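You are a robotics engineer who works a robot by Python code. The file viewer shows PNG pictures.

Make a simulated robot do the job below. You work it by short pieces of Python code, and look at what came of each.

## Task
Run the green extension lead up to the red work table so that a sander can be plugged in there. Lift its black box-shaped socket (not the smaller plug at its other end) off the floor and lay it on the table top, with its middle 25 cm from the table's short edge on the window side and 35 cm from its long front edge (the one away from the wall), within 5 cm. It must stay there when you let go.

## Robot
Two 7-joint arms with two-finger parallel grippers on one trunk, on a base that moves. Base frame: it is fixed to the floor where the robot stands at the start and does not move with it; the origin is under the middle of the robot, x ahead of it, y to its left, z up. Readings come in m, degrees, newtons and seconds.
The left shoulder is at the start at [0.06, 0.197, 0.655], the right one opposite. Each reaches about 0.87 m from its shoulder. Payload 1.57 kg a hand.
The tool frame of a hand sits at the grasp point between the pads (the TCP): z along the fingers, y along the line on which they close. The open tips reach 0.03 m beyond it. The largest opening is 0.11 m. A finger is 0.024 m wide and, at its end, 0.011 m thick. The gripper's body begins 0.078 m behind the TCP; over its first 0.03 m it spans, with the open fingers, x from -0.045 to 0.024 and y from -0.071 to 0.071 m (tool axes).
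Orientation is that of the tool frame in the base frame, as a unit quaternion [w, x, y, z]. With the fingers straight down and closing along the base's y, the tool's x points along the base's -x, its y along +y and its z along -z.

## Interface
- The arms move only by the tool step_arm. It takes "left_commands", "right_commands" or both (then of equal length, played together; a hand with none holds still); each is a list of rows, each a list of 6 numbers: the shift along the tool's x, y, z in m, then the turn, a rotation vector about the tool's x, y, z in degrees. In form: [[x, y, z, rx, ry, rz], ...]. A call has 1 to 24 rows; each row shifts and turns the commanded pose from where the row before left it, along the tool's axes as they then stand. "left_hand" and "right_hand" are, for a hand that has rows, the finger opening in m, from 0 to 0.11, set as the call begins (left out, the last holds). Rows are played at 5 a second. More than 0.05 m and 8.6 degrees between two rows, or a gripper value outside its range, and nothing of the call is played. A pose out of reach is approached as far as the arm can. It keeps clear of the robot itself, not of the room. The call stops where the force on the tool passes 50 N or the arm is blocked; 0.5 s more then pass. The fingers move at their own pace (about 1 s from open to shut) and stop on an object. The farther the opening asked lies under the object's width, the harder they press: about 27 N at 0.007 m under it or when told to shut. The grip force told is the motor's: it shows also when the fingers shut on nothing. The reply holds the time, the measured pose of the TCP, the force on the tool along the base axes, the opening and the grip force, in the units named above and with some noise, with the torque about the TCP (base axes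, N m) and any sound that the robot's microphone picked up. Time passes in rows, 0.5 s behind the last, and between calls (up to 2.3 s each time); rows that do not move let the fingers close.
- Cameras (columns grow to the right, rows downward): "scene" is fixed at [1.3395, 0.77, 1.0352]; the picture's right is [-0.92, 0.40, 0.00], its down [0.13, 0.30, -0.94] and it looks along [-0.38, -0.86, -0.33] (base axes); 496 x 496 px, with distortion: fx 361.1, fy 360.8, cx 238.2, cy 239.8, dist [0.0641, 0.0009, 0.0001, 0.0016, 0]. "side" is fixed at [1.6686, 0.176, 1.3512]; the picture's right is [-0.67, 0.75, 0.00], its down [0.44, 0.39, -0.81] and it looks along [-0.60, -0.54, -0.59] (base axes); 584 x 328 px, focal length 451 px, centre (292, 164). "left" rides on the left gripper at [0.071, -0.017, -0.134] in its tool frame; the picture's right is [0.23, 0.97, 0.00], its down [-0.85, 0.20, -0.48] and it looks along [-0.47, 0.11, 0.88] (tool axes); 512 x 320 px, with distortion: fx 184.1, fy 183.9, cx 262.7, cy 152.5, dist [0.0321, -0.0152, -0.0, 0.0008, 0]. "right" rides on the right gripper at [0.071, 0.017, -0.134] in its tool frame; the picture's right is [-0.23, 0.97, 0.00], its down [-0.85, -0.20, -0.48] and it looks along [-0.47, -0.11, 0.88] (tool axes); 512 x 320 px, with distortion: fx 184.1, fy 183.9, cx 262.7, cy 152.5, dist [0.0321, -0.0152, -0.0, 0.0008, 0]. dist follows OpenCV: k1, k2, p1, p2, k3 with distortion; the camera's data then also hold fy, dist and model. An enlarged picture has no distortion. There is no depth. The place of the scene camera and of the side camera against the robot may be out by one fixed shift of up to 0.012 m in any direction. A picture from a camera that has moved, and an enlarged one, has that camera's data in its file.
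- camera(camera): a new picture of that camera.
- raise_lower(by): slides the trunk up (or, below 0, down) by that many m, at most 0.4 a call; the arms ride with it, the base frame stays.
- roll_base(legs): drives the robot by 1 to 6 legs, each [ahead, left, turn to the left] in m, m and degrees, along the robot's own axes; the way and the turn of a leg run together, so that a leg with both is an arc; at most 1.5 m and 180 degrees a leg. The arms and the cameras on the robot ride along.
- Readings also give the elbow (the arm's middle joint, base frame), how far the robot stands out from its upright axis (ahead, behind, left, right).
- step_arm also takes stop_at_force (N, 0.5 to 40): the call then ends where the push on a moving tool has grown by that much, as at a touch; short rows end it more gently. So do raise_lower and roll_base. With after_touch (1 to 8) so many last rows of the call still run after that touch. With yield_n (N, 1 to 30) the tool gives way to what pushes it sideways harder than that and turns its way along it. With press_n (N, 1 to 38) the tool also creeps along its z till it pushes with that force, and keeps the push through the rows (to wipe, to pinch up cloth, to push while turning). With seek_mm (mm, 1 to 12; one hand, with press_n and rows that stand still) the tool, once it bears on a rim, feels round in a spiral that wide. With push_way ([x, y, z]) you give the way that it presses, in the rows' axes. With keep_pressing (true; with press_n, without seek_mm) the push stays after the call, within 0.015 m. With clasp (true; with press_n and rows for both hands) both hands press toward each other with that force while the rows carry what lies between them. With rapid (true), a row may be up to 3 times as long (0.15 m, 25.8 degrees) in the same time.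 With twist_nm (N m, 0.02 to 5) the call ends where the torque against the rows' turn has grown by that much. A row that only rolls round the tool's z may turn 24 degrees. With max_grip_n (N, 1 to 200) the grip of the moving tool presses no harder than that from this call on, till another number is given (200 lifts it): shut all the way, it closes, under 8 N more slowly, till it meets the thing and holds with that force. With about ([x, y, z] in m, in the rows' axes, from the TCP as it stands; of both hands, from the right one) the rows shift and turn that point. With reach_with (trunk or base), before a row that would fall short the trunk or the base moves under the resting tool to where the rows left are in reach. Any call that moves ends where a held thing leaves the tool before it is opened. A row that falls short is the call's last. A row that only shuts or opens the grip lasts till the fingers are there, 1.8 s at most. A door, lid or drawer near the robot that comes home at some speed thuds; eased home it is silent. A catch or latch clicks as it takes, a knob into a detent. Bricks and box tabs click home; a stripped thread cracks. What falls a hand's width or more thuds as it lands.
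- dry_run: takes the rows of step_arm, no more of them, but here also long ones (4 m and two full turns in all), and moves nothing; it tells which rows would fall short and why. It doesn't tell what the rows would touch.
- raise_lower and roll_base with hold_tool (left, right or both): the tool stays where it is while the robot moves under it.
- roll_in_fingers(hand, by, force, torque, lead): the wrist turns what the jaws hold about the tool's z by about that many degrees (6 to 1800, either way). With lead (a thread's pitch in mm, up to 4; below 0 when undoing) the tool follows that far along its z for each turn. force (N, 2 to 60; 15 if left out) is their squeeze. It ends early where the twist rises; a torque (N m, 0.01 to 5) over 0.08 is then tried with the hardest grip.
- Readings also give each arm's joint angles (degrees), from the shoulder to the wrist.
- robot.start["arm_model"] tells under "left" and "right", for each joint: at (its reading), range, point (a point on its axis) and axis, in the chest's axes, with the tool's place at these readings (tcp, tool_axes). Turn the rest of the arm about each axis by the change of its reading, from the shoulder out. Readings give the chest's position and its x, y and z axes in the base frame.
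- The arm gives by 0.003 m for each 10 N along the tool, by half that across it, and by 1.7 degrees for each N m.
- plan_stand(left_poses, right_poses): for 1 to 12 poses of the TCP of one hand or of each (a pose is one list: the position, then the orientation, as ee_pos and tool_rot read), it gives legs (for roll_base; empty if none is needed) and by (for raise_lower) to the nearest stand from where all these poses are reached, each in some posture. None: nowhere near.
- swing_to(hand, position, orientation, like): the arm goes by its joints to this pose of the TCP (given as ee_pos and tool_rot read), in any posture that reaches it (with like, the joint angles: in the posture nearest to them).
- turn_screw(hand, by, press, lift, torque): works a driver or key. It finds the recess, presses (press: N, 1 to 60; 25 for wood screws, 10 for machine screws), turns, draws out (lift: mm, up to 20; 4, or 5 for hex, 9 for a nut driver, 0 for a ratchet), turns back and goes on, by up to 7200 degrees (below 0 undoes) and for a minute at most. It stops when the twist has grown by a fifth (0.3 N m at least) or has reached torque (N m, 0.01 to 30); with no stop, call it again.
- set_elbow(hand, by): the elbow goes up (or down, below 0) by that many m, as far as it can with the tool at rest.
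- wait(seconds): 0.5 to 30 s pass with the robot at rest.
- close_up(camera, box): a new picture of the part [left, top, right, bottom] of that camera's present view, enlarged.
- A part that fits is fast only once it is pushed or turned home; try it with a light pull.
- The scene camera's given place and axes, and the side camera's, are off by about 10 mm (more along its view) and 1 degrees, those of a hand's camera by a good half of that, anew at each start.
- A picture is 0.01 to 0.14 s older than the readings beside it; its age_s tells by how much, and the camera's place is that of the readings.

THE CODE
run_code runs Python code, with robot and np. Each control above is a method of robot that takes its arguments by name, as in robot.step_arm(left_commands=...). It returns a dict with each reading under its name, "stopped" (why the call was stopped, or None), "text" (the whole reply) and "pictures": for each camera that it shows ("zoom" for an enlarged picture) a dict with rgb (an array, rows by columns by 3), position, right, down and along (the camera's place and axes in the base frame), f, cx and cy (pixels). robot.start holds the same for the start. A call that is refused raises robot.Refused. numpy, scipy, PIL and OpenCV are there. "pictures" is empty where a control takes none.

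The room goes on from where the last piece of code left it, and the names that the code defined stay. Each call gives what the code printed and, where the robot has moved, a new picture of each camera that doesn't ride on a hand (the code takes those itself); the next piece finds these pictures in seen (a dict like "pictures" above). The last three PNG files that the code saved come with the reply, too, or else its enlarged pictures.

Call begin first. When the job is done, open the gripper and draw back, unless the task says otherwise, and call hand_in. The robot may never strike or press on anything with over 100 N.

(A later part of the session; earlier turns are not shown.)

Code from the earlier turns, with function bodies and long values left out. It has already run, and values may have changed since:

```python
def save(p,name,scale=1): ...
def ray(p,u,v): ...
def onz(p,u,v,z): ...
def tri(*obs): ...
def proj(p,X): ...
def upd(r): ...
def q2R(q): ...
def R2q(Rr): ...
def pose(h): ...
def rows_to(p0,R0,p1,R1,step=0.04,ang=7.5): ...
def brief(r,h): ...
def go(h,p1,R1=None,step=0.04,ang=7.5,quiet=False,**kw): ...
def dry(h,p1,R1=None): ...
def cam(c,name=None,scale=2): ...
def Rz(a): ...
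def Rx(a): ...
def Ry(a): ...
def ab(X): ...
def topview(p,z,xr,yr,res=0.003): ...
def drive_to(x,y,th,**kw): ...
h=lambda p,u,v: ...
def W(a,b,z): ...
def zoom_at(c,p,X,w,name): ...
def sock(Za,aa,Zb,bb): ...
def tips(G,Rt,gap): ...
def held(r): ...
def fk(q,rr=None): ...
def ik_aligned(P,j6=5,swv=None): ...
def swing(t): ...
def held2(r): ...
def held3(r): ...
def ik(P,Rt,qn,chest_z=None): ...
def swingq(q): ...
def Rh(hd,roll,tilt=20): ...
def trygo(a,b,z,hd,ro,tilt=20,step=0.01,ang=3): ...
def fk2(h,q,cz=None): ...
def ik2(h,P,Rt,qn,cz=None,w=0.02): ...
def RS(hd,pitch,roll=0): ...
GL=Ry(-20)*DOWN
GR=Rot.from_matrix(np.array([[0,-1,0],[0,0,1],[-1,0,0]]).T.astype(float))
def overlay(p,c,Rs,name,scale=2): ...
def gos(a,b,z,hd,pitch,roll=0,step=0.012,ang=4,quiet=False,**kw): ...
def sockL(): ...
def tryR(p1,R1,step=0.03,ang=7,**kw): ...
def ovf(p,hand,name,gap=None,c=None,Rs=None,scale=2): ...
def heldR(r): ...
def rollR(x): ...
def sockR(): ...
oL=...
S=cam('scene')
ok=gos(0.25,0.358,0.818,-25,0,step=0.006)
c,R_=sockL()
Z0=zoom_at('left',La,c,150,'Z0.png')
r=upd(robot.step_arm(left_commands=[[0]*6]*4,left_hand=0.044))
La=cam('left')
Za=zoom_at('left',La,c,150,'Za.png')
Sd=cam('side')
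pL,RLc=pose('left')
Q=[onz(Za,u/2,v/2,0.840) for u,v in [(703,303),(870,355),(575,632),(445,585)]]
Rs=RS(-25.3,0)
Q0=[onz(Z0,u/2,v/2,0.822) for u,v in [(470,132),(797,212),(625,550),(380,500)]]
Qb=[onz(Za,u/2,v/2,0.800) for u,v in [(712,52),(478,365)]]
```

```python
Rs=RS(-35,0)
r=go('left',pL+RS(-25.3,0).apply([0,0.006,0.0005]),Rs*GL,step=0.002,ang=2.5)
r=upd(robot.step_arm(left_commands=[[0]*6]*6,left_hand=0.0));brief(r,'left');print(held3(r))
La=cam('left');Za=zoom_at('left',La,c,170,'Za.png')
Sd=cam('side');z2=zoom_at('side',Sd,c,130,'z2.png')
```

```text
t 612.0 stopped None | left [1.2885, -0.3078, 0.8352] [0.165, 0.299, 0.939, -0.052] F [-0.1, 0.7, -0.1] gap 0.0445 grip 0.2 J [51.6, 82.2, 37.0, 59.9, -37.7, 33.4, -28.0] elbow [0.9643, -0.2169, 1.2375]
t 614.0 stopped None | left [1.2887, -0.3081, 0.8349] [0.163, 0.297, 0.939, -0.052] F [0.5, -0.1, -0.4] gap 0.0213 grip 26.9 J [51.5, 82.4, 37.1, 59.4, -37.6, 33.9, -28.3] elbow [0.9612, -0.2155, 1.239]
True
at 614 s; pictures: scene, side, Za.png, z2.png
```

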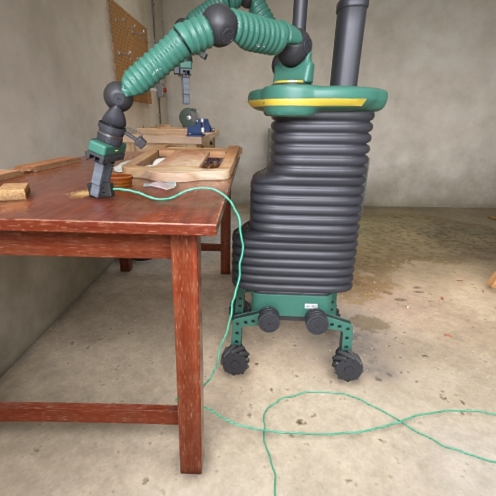

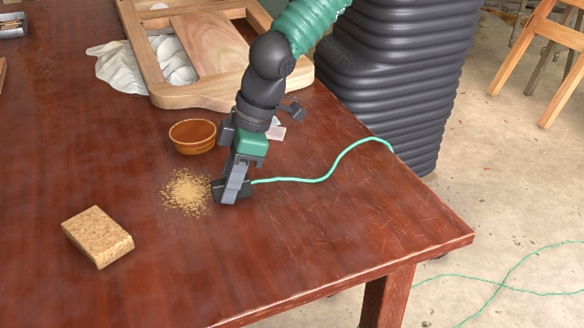

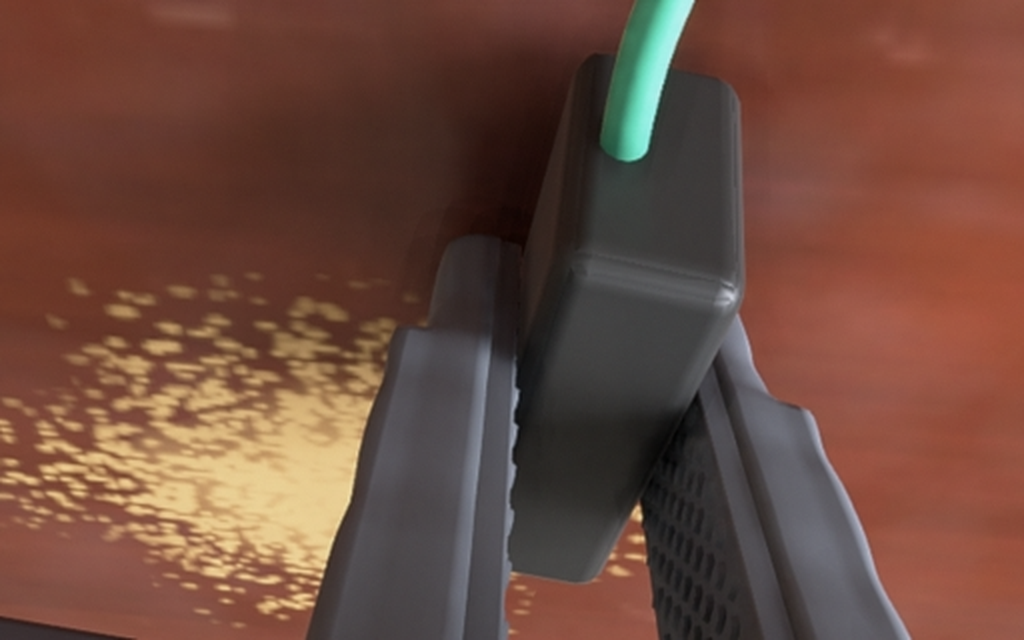

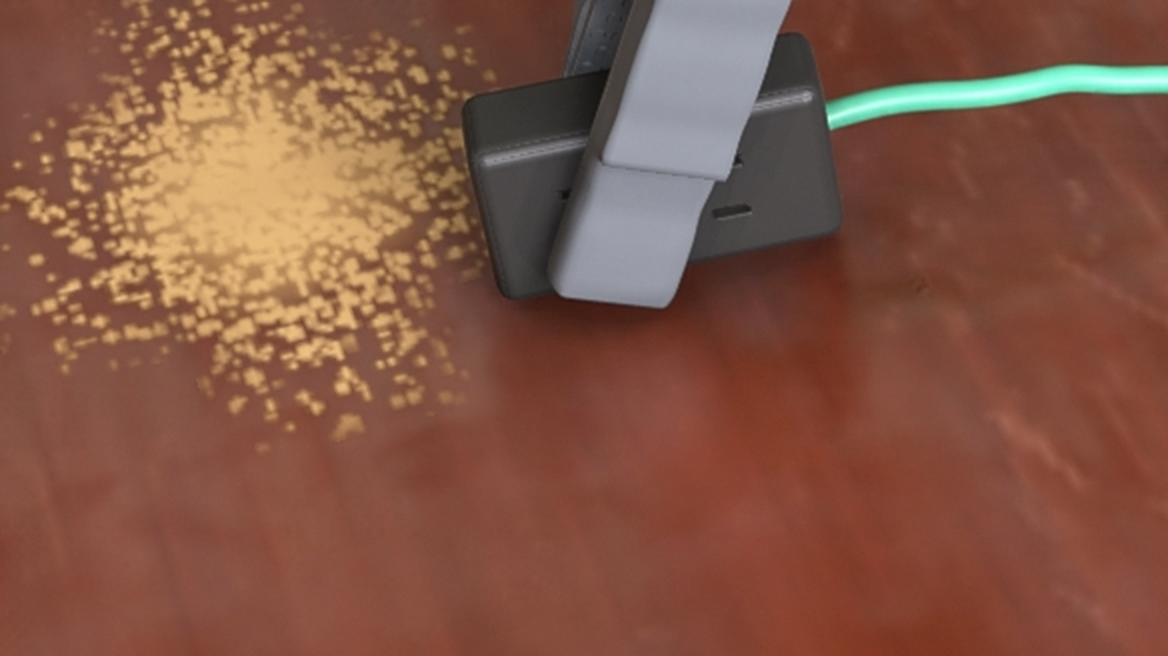

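```python
oL=np.array([-0.008,0,0.0146])
HF={'f':held3}
def gos(a,b,z,hd,pitch,roll=0,step=0.012,ang=4,quiet=False,**kw):
    Rs=RS(hd,pitch,roll);p1=W(a,b,z)+Rs.apply(oL);R1=Rs*GL
    p0,R0=pose('left');rows=rows_to(p0,R0,p1,R1,0.05,8)
    t=robot.dry_run(left_commands=rows)['text']
    if 'every row' not in t: print(t);return False
    r=go('left',p1,R1,step=step,ang=ang,quiet=quiet,**kw);return HF['f'](r)
c,R_=sockL();print(ab(c),c[2])
ok=gos(0.245,0.355,0.85,-35,2,step=0.006)
ok=ok and gos(0.26,0.33,0.92,-35,10)
ok=ok and gos(0.29,0.27,1.0,-40,15)
if ok:
    r=upd(robot.raise_lower(by=0.10,hold_tool='left'));brief(r,'left');print(r['chest position'])
ok=ok and gos(0.33,0.21,1.06,-55,22)
ok=ok and gos(0.36,0.16,1.10,-80,30)
ok=ok and gos(0.38,0.13,1.12,-110,40)
print(ok)
if ok:
    cH,RsH=sockL()
    ok=tryR(cH+RsH.apply([0.19,0,0]),RsH*GR,right_hand=0.06)
    ok=ok and tryR(cH+RsH.apply([0.19,0,0]),RsH*Rx(-90)*GR)
    ok=ok and tryR(cH+RsH.apply([0.19,0,0]),RsH*Rx(-180)*GR)
    RR=RsH*Rx(-180)*GR
    ok=ok and tryR(cH+RsH.apply([0.08,0,0]),RR,step=0.015)
    Rc=cam('right');Zr=zoom_at('right',Rc,cH+RsH.apply([0.035,0,0]),190,'Zr.png');ovf(Zr,['right','left'],'Zr.png',c=cH,Rs=RsH*Rx(90))
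    La=cam('left','La.png')
```

```text
[0.2448 0.3531] 0.8202597962192231
t 615.5 stopped None | left [1.2895, -0.3112, 0.8659] [0.182, 0.297, 0.936, -0.055] F [-0.4, -0.3, -1.2] gap 0.0213 grip 27.4 J [53.6, 77.4, 37.6, 65.6, -37.0, 31.5, -27.2] elbow [0.9609, -0.2114, 1.2661]
t 617.6 stopped None | left [1.2586, -0.3076, 0.9325] [0.247, 0.29, 0.921, -0.082] F [-0.3, -0.3, -0.7] gap 0.0213 grip 27.3 J [64.7, 65.6, 42.0, 86.6, -35.3, 20.7, -27.3] elbow [0.9163, -0.1662, 1.3312]
t 620.1 stopped None | left [1.1932, -0.3137, 1.0118] [0.284, 0.326, 0.896, -0.098] F [0.4, -0.2, -1.6] gap 0.0213 grip 26.8 J [80.8, 53.1, 53.1, 107.8, -33.4, 16.8, -32.4] elbow [0.8467, -0.1371, 1.399]
t 622.4 stopped None | left [1.1932, -0.314, 1.0114] [0.284, 0.326, 0.896, -0.098] F [0.0, -0.3, -0.5] gap 0.0213 grip 27.3 J [73.7, 64.4, 42.1, 104.1, -42.4, 6.6, -29.4] elbow [0.8846, -0.1341, 1.4351]
[0.5361, -0.4828, 1.3229]
t 625.1 stopped None | left [1.1208, -0.3169, 1.0702] [0.316, 0.429, 0.829, -0.168] F [-0.8, -0.8, -1.0] gap 0.0213 grip 27.1 J [98.4, 70.3, 62.6, 115.8, -45.1, 21.1, -49.1] elbow [0.7938, -0.0572, 1.4164]
t 627.0 stopped None | left [1.0686, -0.3234, 1.1085] [0.324, 0.585, 0.692, -0.272] F [-0.1, 0.5, -0.4] gap 0.0215 grip 26.9 J [107.2, 84.2, 75.7, 110.2, -38.7, 51.2, -77.1] elbow [0.7569, -0.0295, 1.3473]
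t 629.1 stopped None | left [1.0438, -0.3261, 1.1252] [0.289, 0.708, 0.497, -0.41] F [0.1, -0.3, -1.7] gap 0.0215 grip 27.3 J [95.6, 91.9, 79.1, 90.1, -31.2, 83.6, -99.1] elbow [0.8137, -0.0554, 1.3096]
True
t 632.3 stopped None | right [0.9883, -0.4789, 1.2428] [0.071, 0.155, 0.894, 0.415] F [-0.9, 1.1, 0.3] gap 0.0599 grip 0.1 J [18.0, 47.8, 67.2, 106.1, 3.3, 25.6, 20.8] elbow [0.6945, -0.8299, 1.5243]
t 635.4 stopped None | right [0.9895, -0.4766, 1.239] [-0.238, 0.743, 0.52, 0.347] F [0.4, 0.6, 0.4] gap 0.0599 grip 0.2 J [8.3, 37.4, 50.8, 106.5, 35.5, 28.4, 85.1] elbow [0.6846, -0.7801, 1.5587]
t 638.4 stopped None | right [0.987, -0.4768, 1.2418] [-0.413, 0.895, -0.155, 0.072] F [0.6, -0.3, 0.9] gap 0.0599 grip 0.1 J [-6.3, 30.1, 30.4, 105.9, 54.3, 37.4, 162.3] elbow [0.68, -0.7298, 1.5765]
t 640.5 stopped None | right [1.0186, -0.3983, 1.1717] [-0.416, 0.893, -0.157, 0.073] F [-0.2, 0.4, 0.4] gap 0.0599 grip 0.0 J [-17.3, 45.5, 31.0, 96.6, 56.0, 25.4, 160.5] elbow [0.7444, -0.7017, 1.5228]
at 640 s; pictures: scene, side, Zr.png, La.png
```

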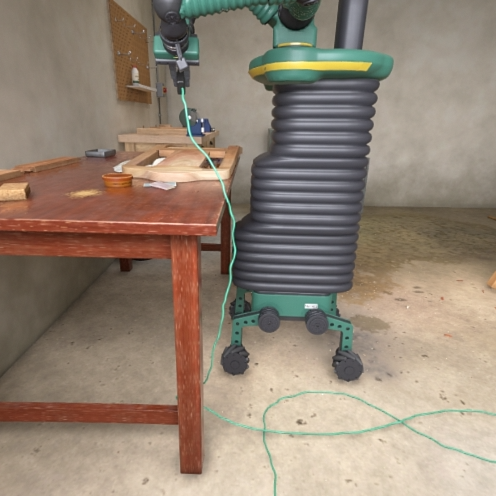

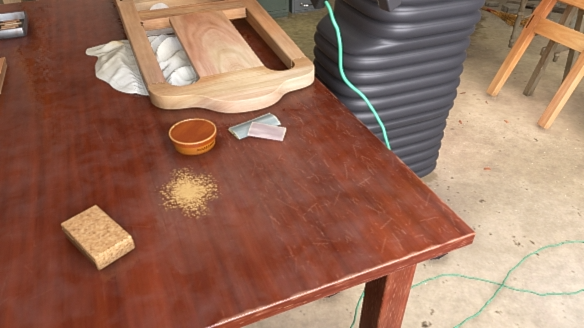

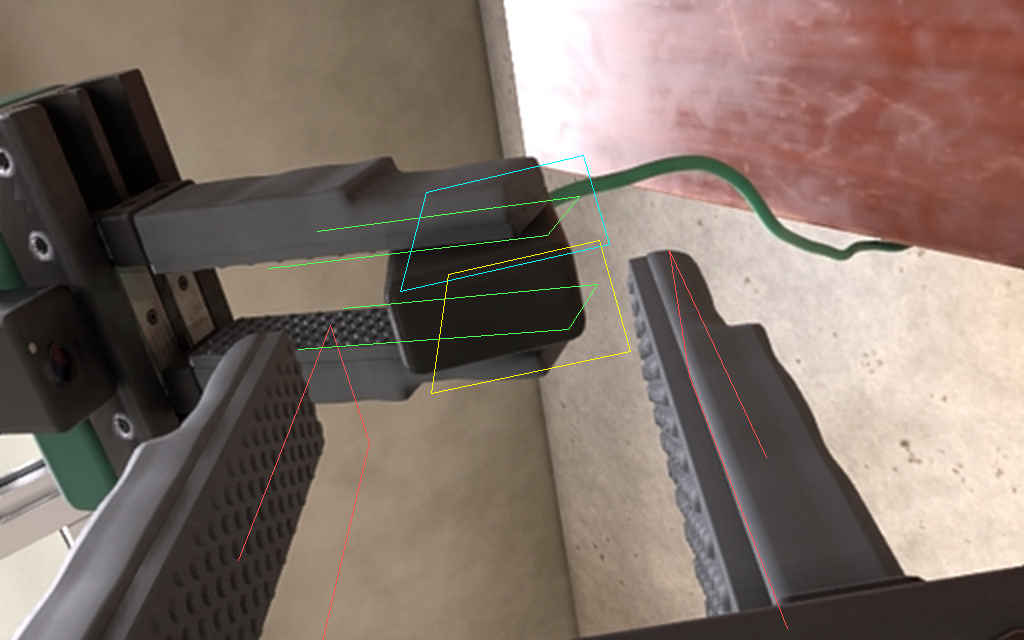

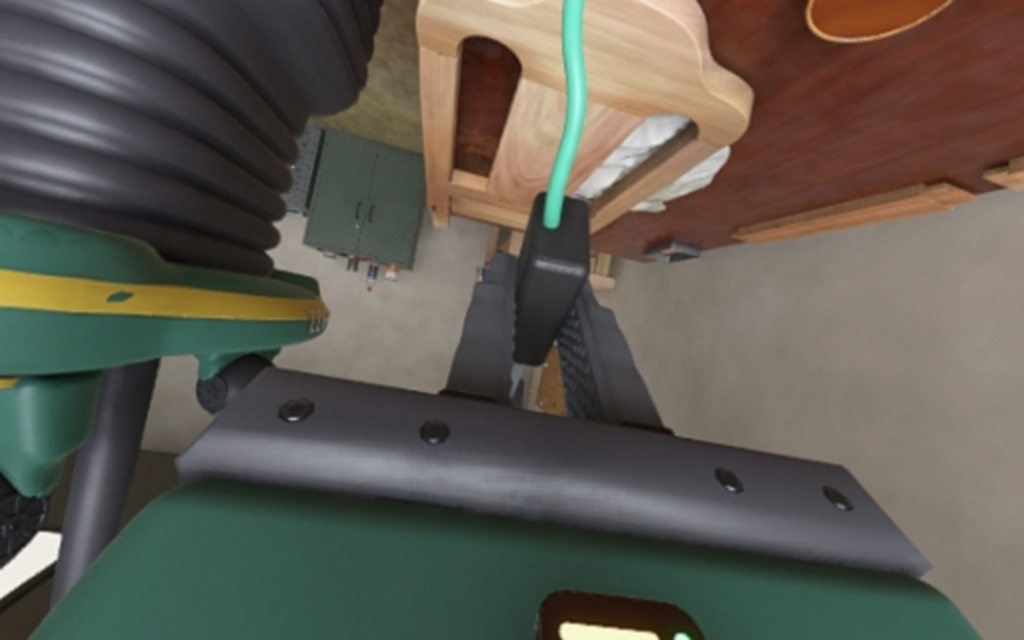

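```python
cH,RsH=sockL();RR=RsH*Rx(-180)*GR
ok=tryR(cH+RsH.apply([0.0405,0,0]),RR,step=0.008,stop_at_force=4,right_hand=0.055)
p,R_=pose('right');print(ok,RsH.inv().apply(p-cH),(RR.inv()*R_).as_rotvec(degrees=True))
if ok:
    r=upd(robot.step_arm(right_commands=[[0]*6]*6,right_hand=0.0));brief(r,'right');brief(r,'left')
cH,RsH=sockL();p,R_=pose('right');oRm=RsH.inv().apply(p-cH);print(oRm)
Rc=cam('right');Zr=zoom_at('right',Rc,cH+RsH.apply([0.035,0,0]),190,'Zr.png')
La=cam('left');Za=zoom_at('left',La,cH+RsH.apply([0.02,0,0]),170,'Za.png')
S=cam('scene');z1=zoom_at('scene',S,cH,70,'z1.png')
```

```text
t 642.6 stopped None | right [1.0261, -0.368, 1.1478] [-0.413, 0.895, -0.152, 0.073] F [0.1, 0.4, -0.1] gap 0.0549 grip 0.0 J [-21.8, 50.8, 30.2, 91.8, 55.6, 22.9, 160.6] elbow [0.7624, -0.688, 1.4985]
True [ 0.041  -0.0004  0.0017] [-0.1991 -0.0452 -0.2202]
t 644.1 stopped None | right [1.0261, -0.3679, 1.1465] [-0.413, 0.895, -0.151, 0.071] F [-1.4, -3.1, 0.4] gap 0.0397 grip 27.0 J [-22.2, 50.8, 29.7, 91.5, 55.4, 23.3, 161.1] elbow [0.7574, -0.6879, 1.4991]
t 644.1 stopped None | left [1.0424, -0.3251, 1.127] [0.289, 0.707, 0.498, -0.411] F [0.7, 1.6, 1.0] gap 0.0213 grip 27.4 J [95.8, 91.7, 79.2, 90.4, -31.1, 83.4, -98.8] elbow [0.8145, -0.0534, 1.3079]
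[ 0.0395 -0.0009 -0.0002]
at 644 s; pictures: scene, side, Zr.png, Za.png, z1.png
```

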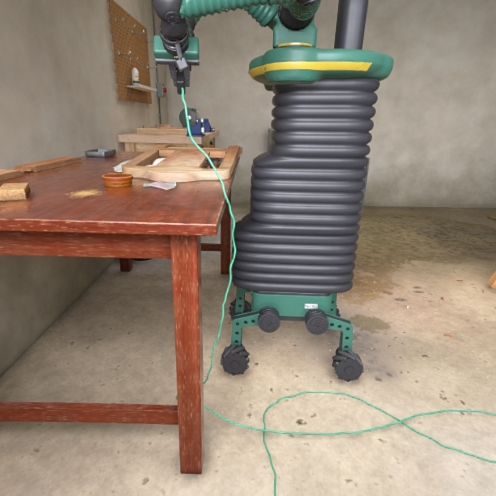

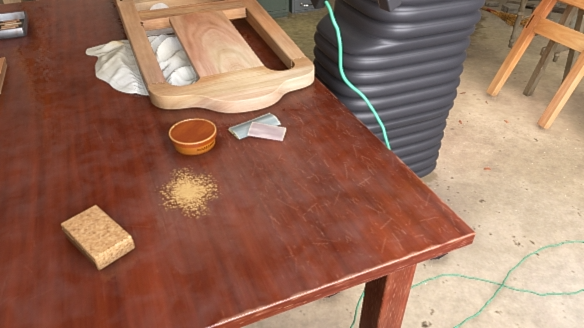

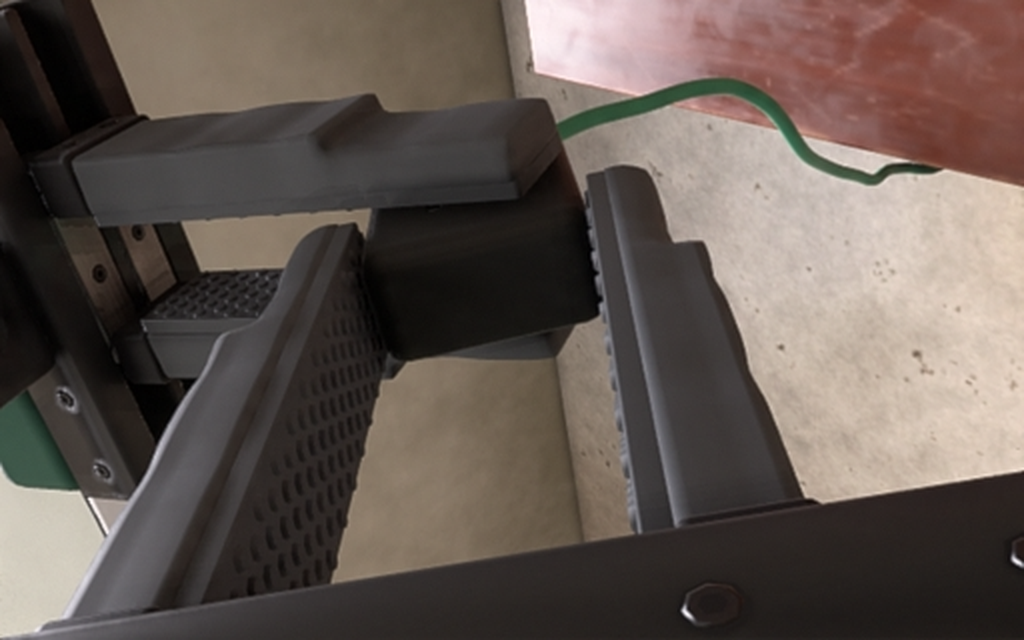

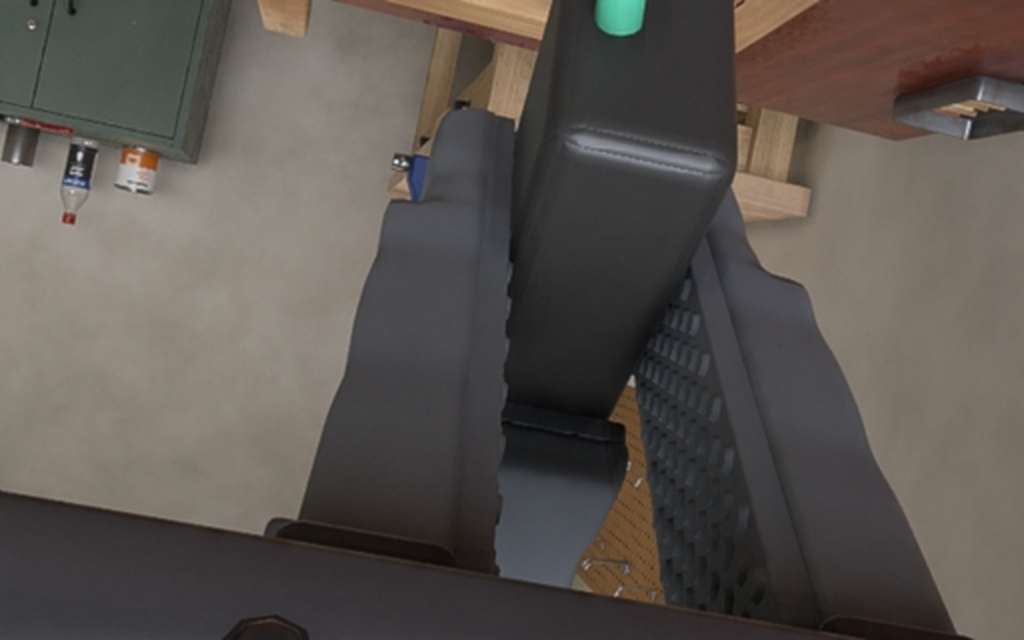

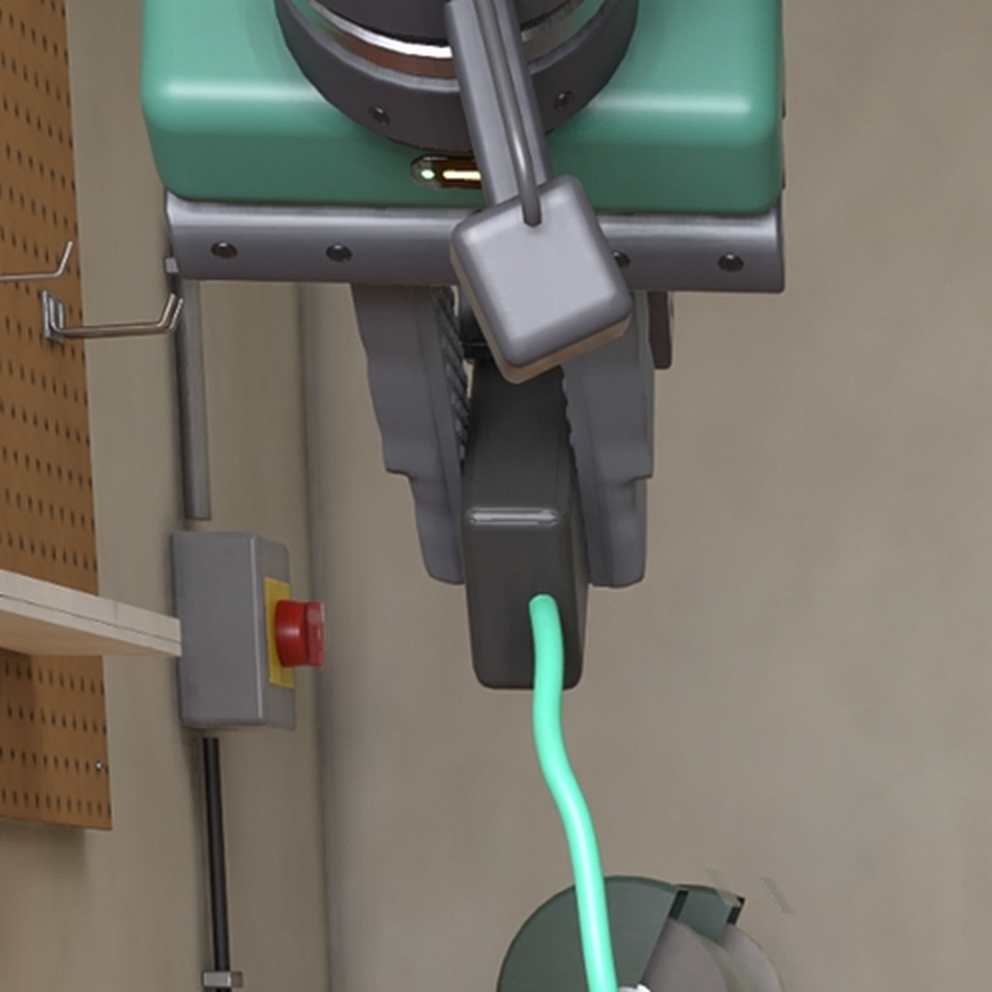

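```python
def onpl(p,u,v,c,Rs,zs):
    o,r=ray(p,u,v);o=Rs.inv().apply(o-c);r=Rs.inv().apply(r);return o+r*(zs-o[2])/r[2]
print('cable end',onpl(Za,645/2,150/2,cH,RsH,0.0195))
print('right tip',onpl(Za,560/2,411/2,cH,RsH,0.020))
```

```text
cable end [-0.0393  0.0054  0.0195]
right tip [0.0137 0.0079 0.02  ]
at 644 s; pictures: none, as the robot has not moved
```

```python
r=upd(robot.step_arm(right_commands=[[0]*6]*3,right_hand=0.05))
cH,RsH=sockL();RR=RsH*Rx(-180)*GR
ok=tryR(cH+RsH.apply([0.034,0,0]),RR,step=0.003,stop_at_force=4)
if ok:
    r=upd(robot.step_arm(right_commands=[[0]*6]*6,right_hand=0.0));brief(r,'right');brief(r,'left')
cH,RsH=sockL();p,R_=pose('right');oRm=RsH.inv().apply(p-cH);print(oRm)
Rc=cam('right');Zr=zoom_at('right',Rc,cH+RsH.apply([0.035,0,0]),190,'Zr.png')
La=cam('left');Za=zoom_at('left',La,cH+RsH.apply([0.02,0,0]),170,'Za.png')
```

```text
t 646.5 stopped None | right [1.0281, -0.364, 1.143] [-0.415, 0.893, -0.154, 0.076] F [-0.4, -0.2, -0.8] gap 0.0498 grip 0.1 J [-21.9, 51.7, 30.9, 91.6, 56.3, 21.5, 159.7] elbow [0.7644, -0.6876, 1.4924]
t 648.1 stopped None | right [1.0277, -0.3641, 1.1434] [-0.414, 0.894, -0.155, 0.072] F [-3.0, -0.3, 0.3] gap 0.0402 grip 27.0 J [-22.4, 51.5, 30.1, 91.4, 56.0, 22.3, 160.7] elbow [0.7628, -0.6865, 1.4949]
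t 648.1 stopped None | left [1.0424, -0.3252, 1.127] [0.29, 0.706, 0.499, -0.41] F [1.8, 1.2, 0.9] gap 0.0213 grip 27.1 J [95.8, 91.8, 79.2, 90.4, -31.1, 83.4, -98.9] elbow [0.8153, -0.0528, 1.3103]
[ 0.0343 -0.0009  0.0002]
at 648 s; pictures: scene, side, Zr.png, Za.png
```

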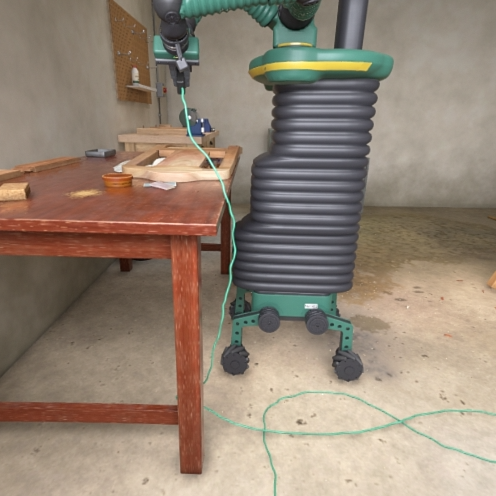

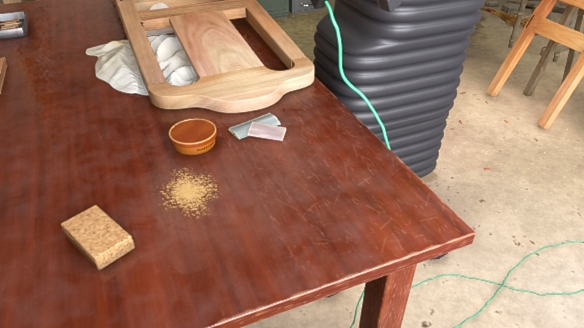

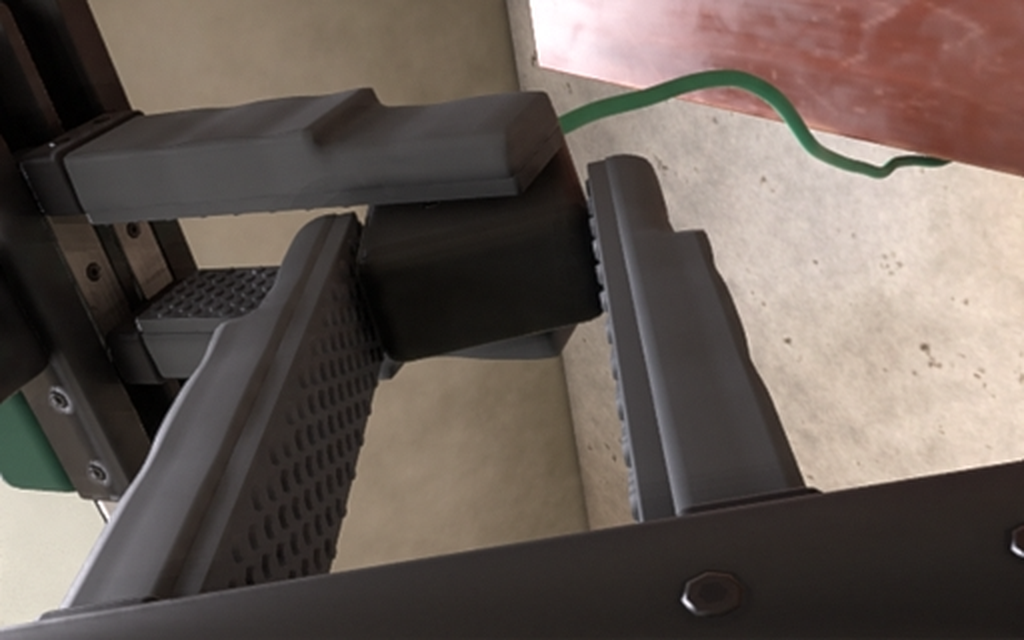

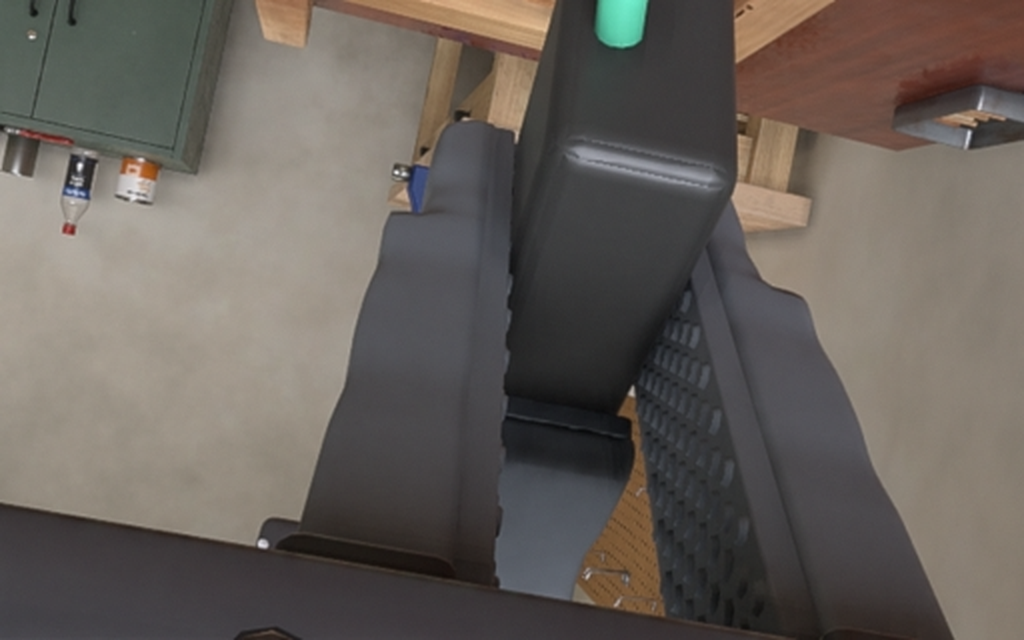

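```python
def heldR(r): return 0.037<r['right_finger_gap']<0.0408 and r['right_grip_force']>20 and not r['stopped']
pL0,RL0=pose('left')
r=upd(robot.step_arm(left_commands=[[0]*6]*3,left_hand=0.028));brief(r,'right');brief(r,'left')
La=cam('left');Za=zoom_at('left',La,cH+RsH.apply([0.0,0,0]),170,'Za.png')
if heldR(r):
    r=upd(robot.step_arm(left_commands=[[0]*6]*3,left_hand=0.07))
    r=go('left',pL0+RL0.apply([0,0,-0.062]),RL0,step=0.01);brief(r,'right')
Rc=cam('right','Rc.png');La=cam('left','La.png')
```

```text
t 649.1 stopped None | right [1.0279, -0.3644, 1.1435] [-0.414, 0.894, -0.156, 0.073] F [-0.8, 0.0, 0.9] gap 0.0396 grip 24.8 J [-22.6, 51.4, 29.8, 91.2, 55.9, 22.4, 161.0] elbow [0.7613, -0.6825, 1.4943]
t 649.1 stopped None | left [1.0412, -0.3257, 1.1262] [0.287, 0.709, 0.498, -0.408] F [-0.4, 0.2, -0.4] gap 0.0283 grip 0.0 J [95.6, 91.6, 79.1, 90.5, -31.3, 83.5, -99.0] elbow [0.8144, -0.0546, 1.3093]
t 652.2 stopped None | left [1.0596, -0.2743, 1.159] [0.288, 0.707, 0.5, -0.408] F [-0.8, -0.3, 0.1] gap 0.0695 grip 0.0 J [94.8, 89.0, 82.1, 79.9, -28.7, 93.5, -101.0] elbow [0.8191, -0.0527, 1.324]
t 652.2 stopped None | right [1.0279, -0.3643, 1.1431] [-0.412, 0.895, -0.155, 0.071] F [-0.8, 0.1, -0.5] gap 0.0396 grip 25.6 J [-22.8, 51.0, 29.7, 91.3, 55.8, 22.6, 161.4] elbow [0.7601, -0.6859, 1.4946]
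at 652 s; pictures: scene, side, Za.png, Rc.png, La.png
```

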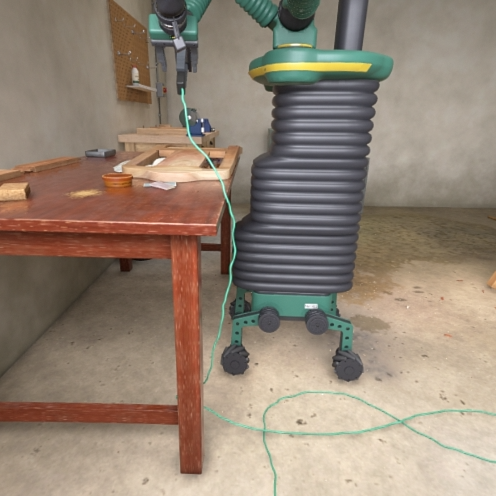

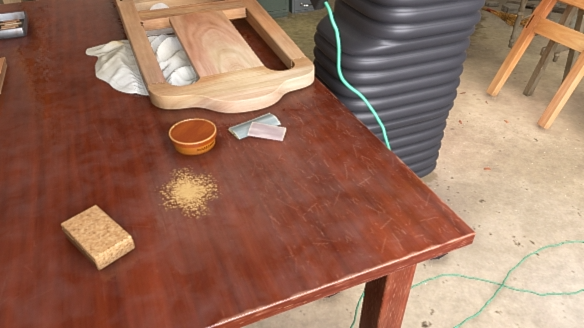

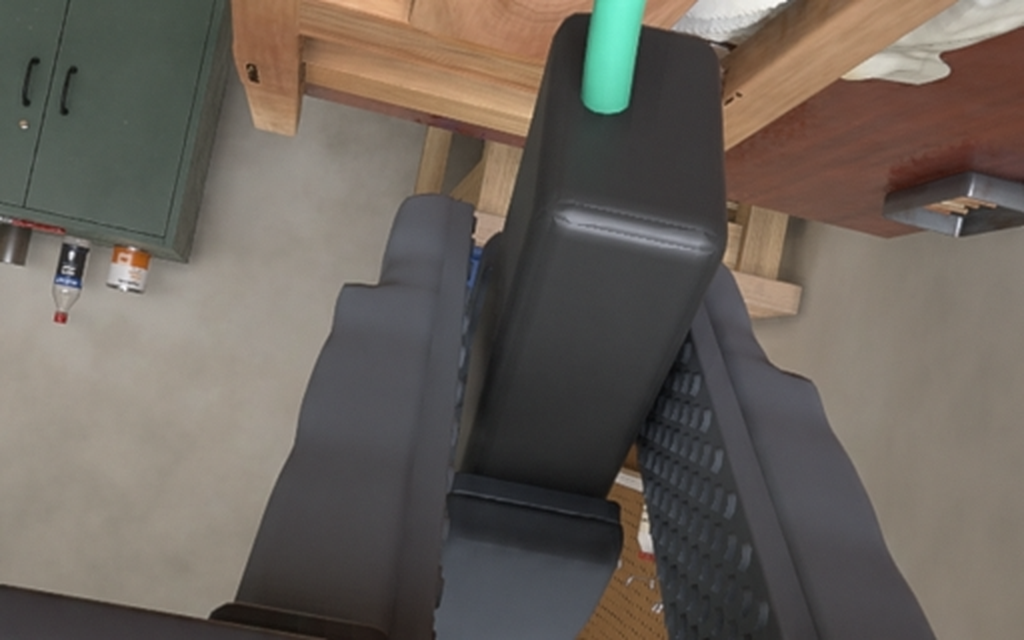

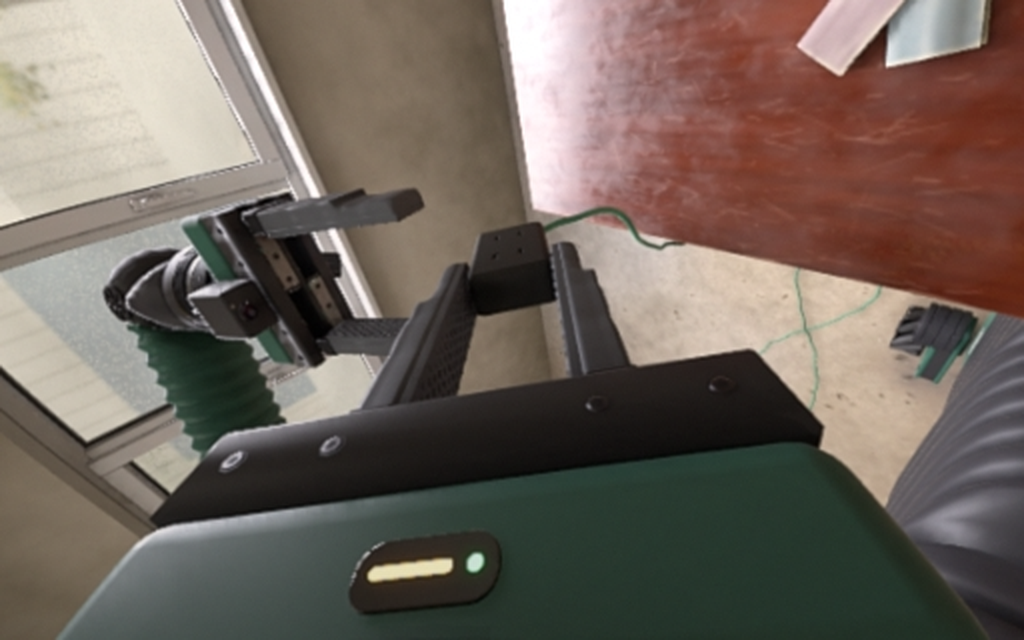

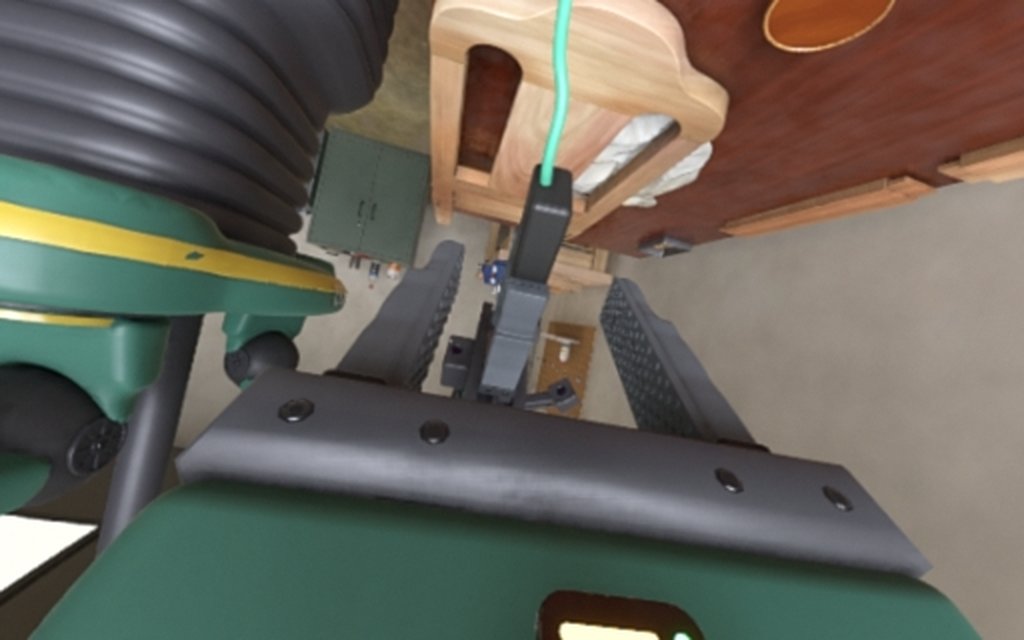

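```python
pR0,RR0=pose('right')
Rc=cam('right');Zr0=robot.close_up(camera='right',box=[196,90,324,170])['pictures']['zoom'];save(Zr0,'Zr0.png',2)
ok=rollR(90) and rollR(180) and rollR(240)
print(ok)
Zr=robot.close_up(camera='right',box=[196,90,324,170])['pictures']['zoom'];save(Zr,'Zr.png',2)
z=robot.close_up(camera='scene',box=[60,40,460,440])['pictures']['zoom'];save(z,'z1.png',2)
```

```text
t 655.7 stopped None | right [1.0276, -0.3647, 1.1434] [-0.241, 0.743, 0.522, 0.343] F [-0.2, -0.4, 0.0] gap 0.0394 grip 24.8 J [-12.9, 57.0, 45.2, 91.4, 24.5, 16.1, 94.3] elbow [0.7714, -0.7241, 1.4726]
t 659.4 stopped None | right [1.0274, -0.3647, 1.1439] [0.072, 0.153, 0.895, 0.413] F [-0.1, 0.1, -0.7] gap 0.0395 grip 24.5 J [-6.9, 63.4, 56.5, 91.3, -14.4, 15.4, 35.8] elbow [0.7784, -0.7526, 1.4427]
t 662.0 stopped None | right [1.0283, -0.3642, 1.1431] [0.267, -0.311, 0.854, 0.321] F [0.1, -0.1, 0.9] gap 0.0394 grip 24.7 J [-3.3, 70.4, 65.1, 90.9, -43.3, 19.2, -1.4] elbow [0.7877, -0.7707, 1.4102]
True
at 662 s; pictures: scene, side, Zr0.png, Zr.png, z1.png
```

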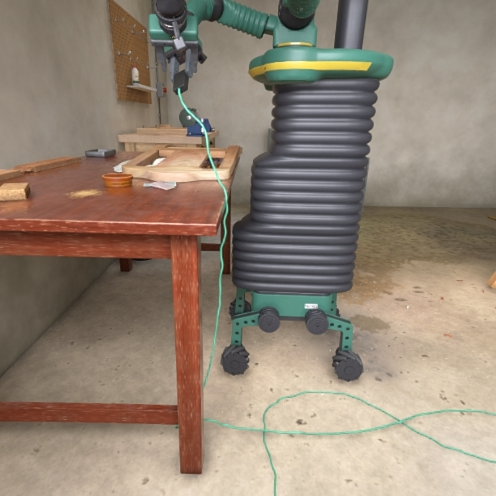

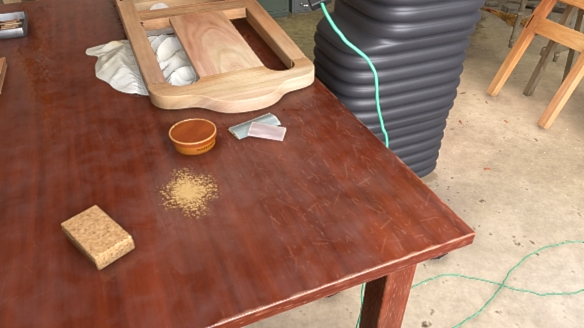

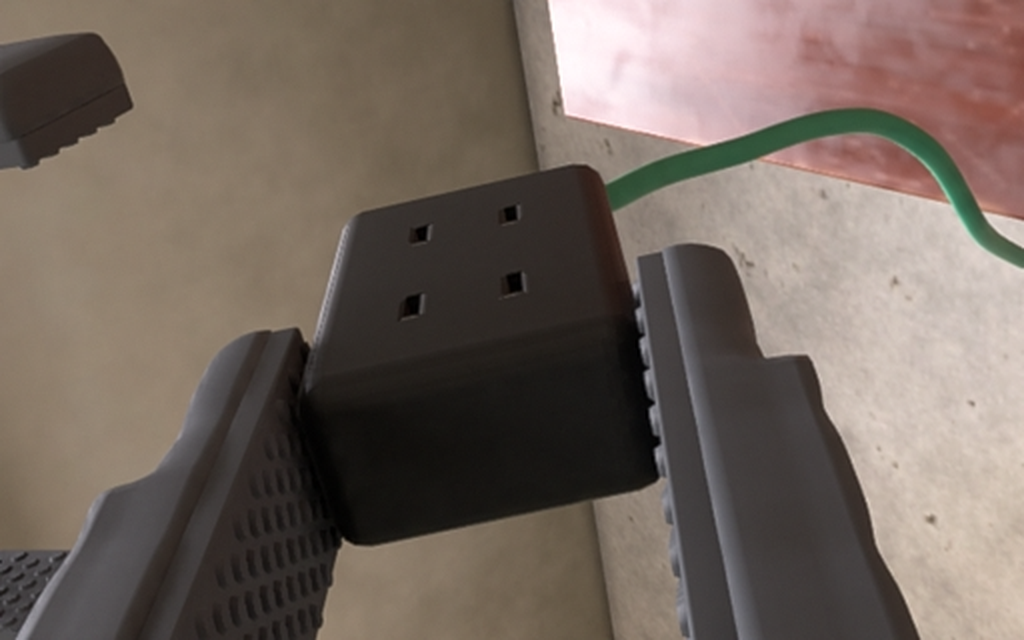

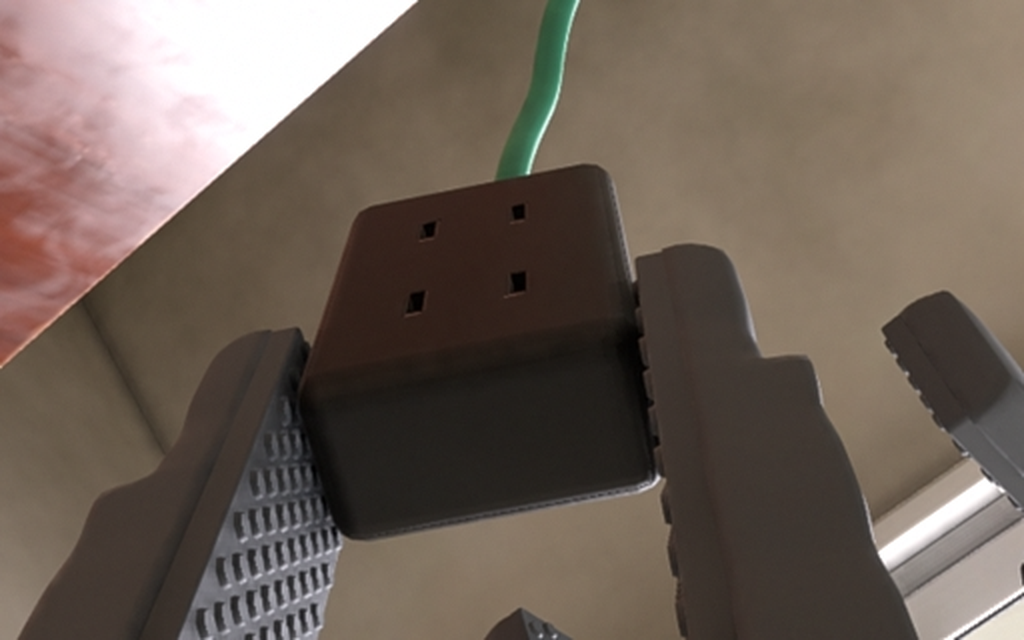

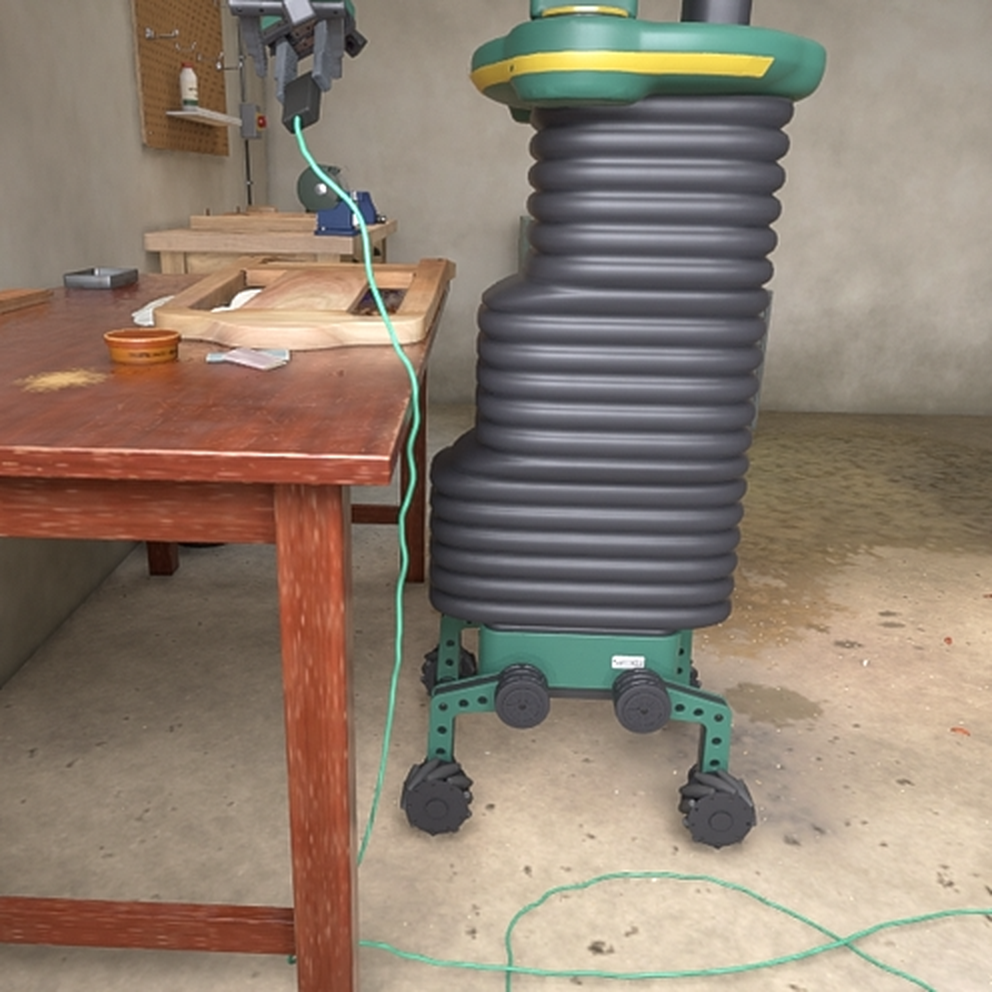

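```python
z=robot.close_up(camera='scene',box=[130,330,290,490])['pictures']['zoom'];save(z,'z0.png',2)
ok=rollR(330)
print(ok)
z=robot.close_up(camera='scene',box=[130,330,290,490])['pictures']['zoom'];save(z,'z1.png',2)
z=robot.close_up(camera='side',box=[280,200,500,324])['pictures']['zoom'];save(z,'z2.png',2)
```

```text
t 665.7 stopped None | right [1.0286, -0.3641, 1.143] [-0.417, 0.825, -0.38, -0.04] F [-0.1, 0.6, 0.1] gap 0.039 grip 24.5 J [0.7, 82.5, 78.4, 90.7, -70.2, 29.6, -76.0] elbow [0.791, -0.7944, 1.3594]
True
at 666 s; pictures: scene, side, z0.png, z1.png, z2.png
```

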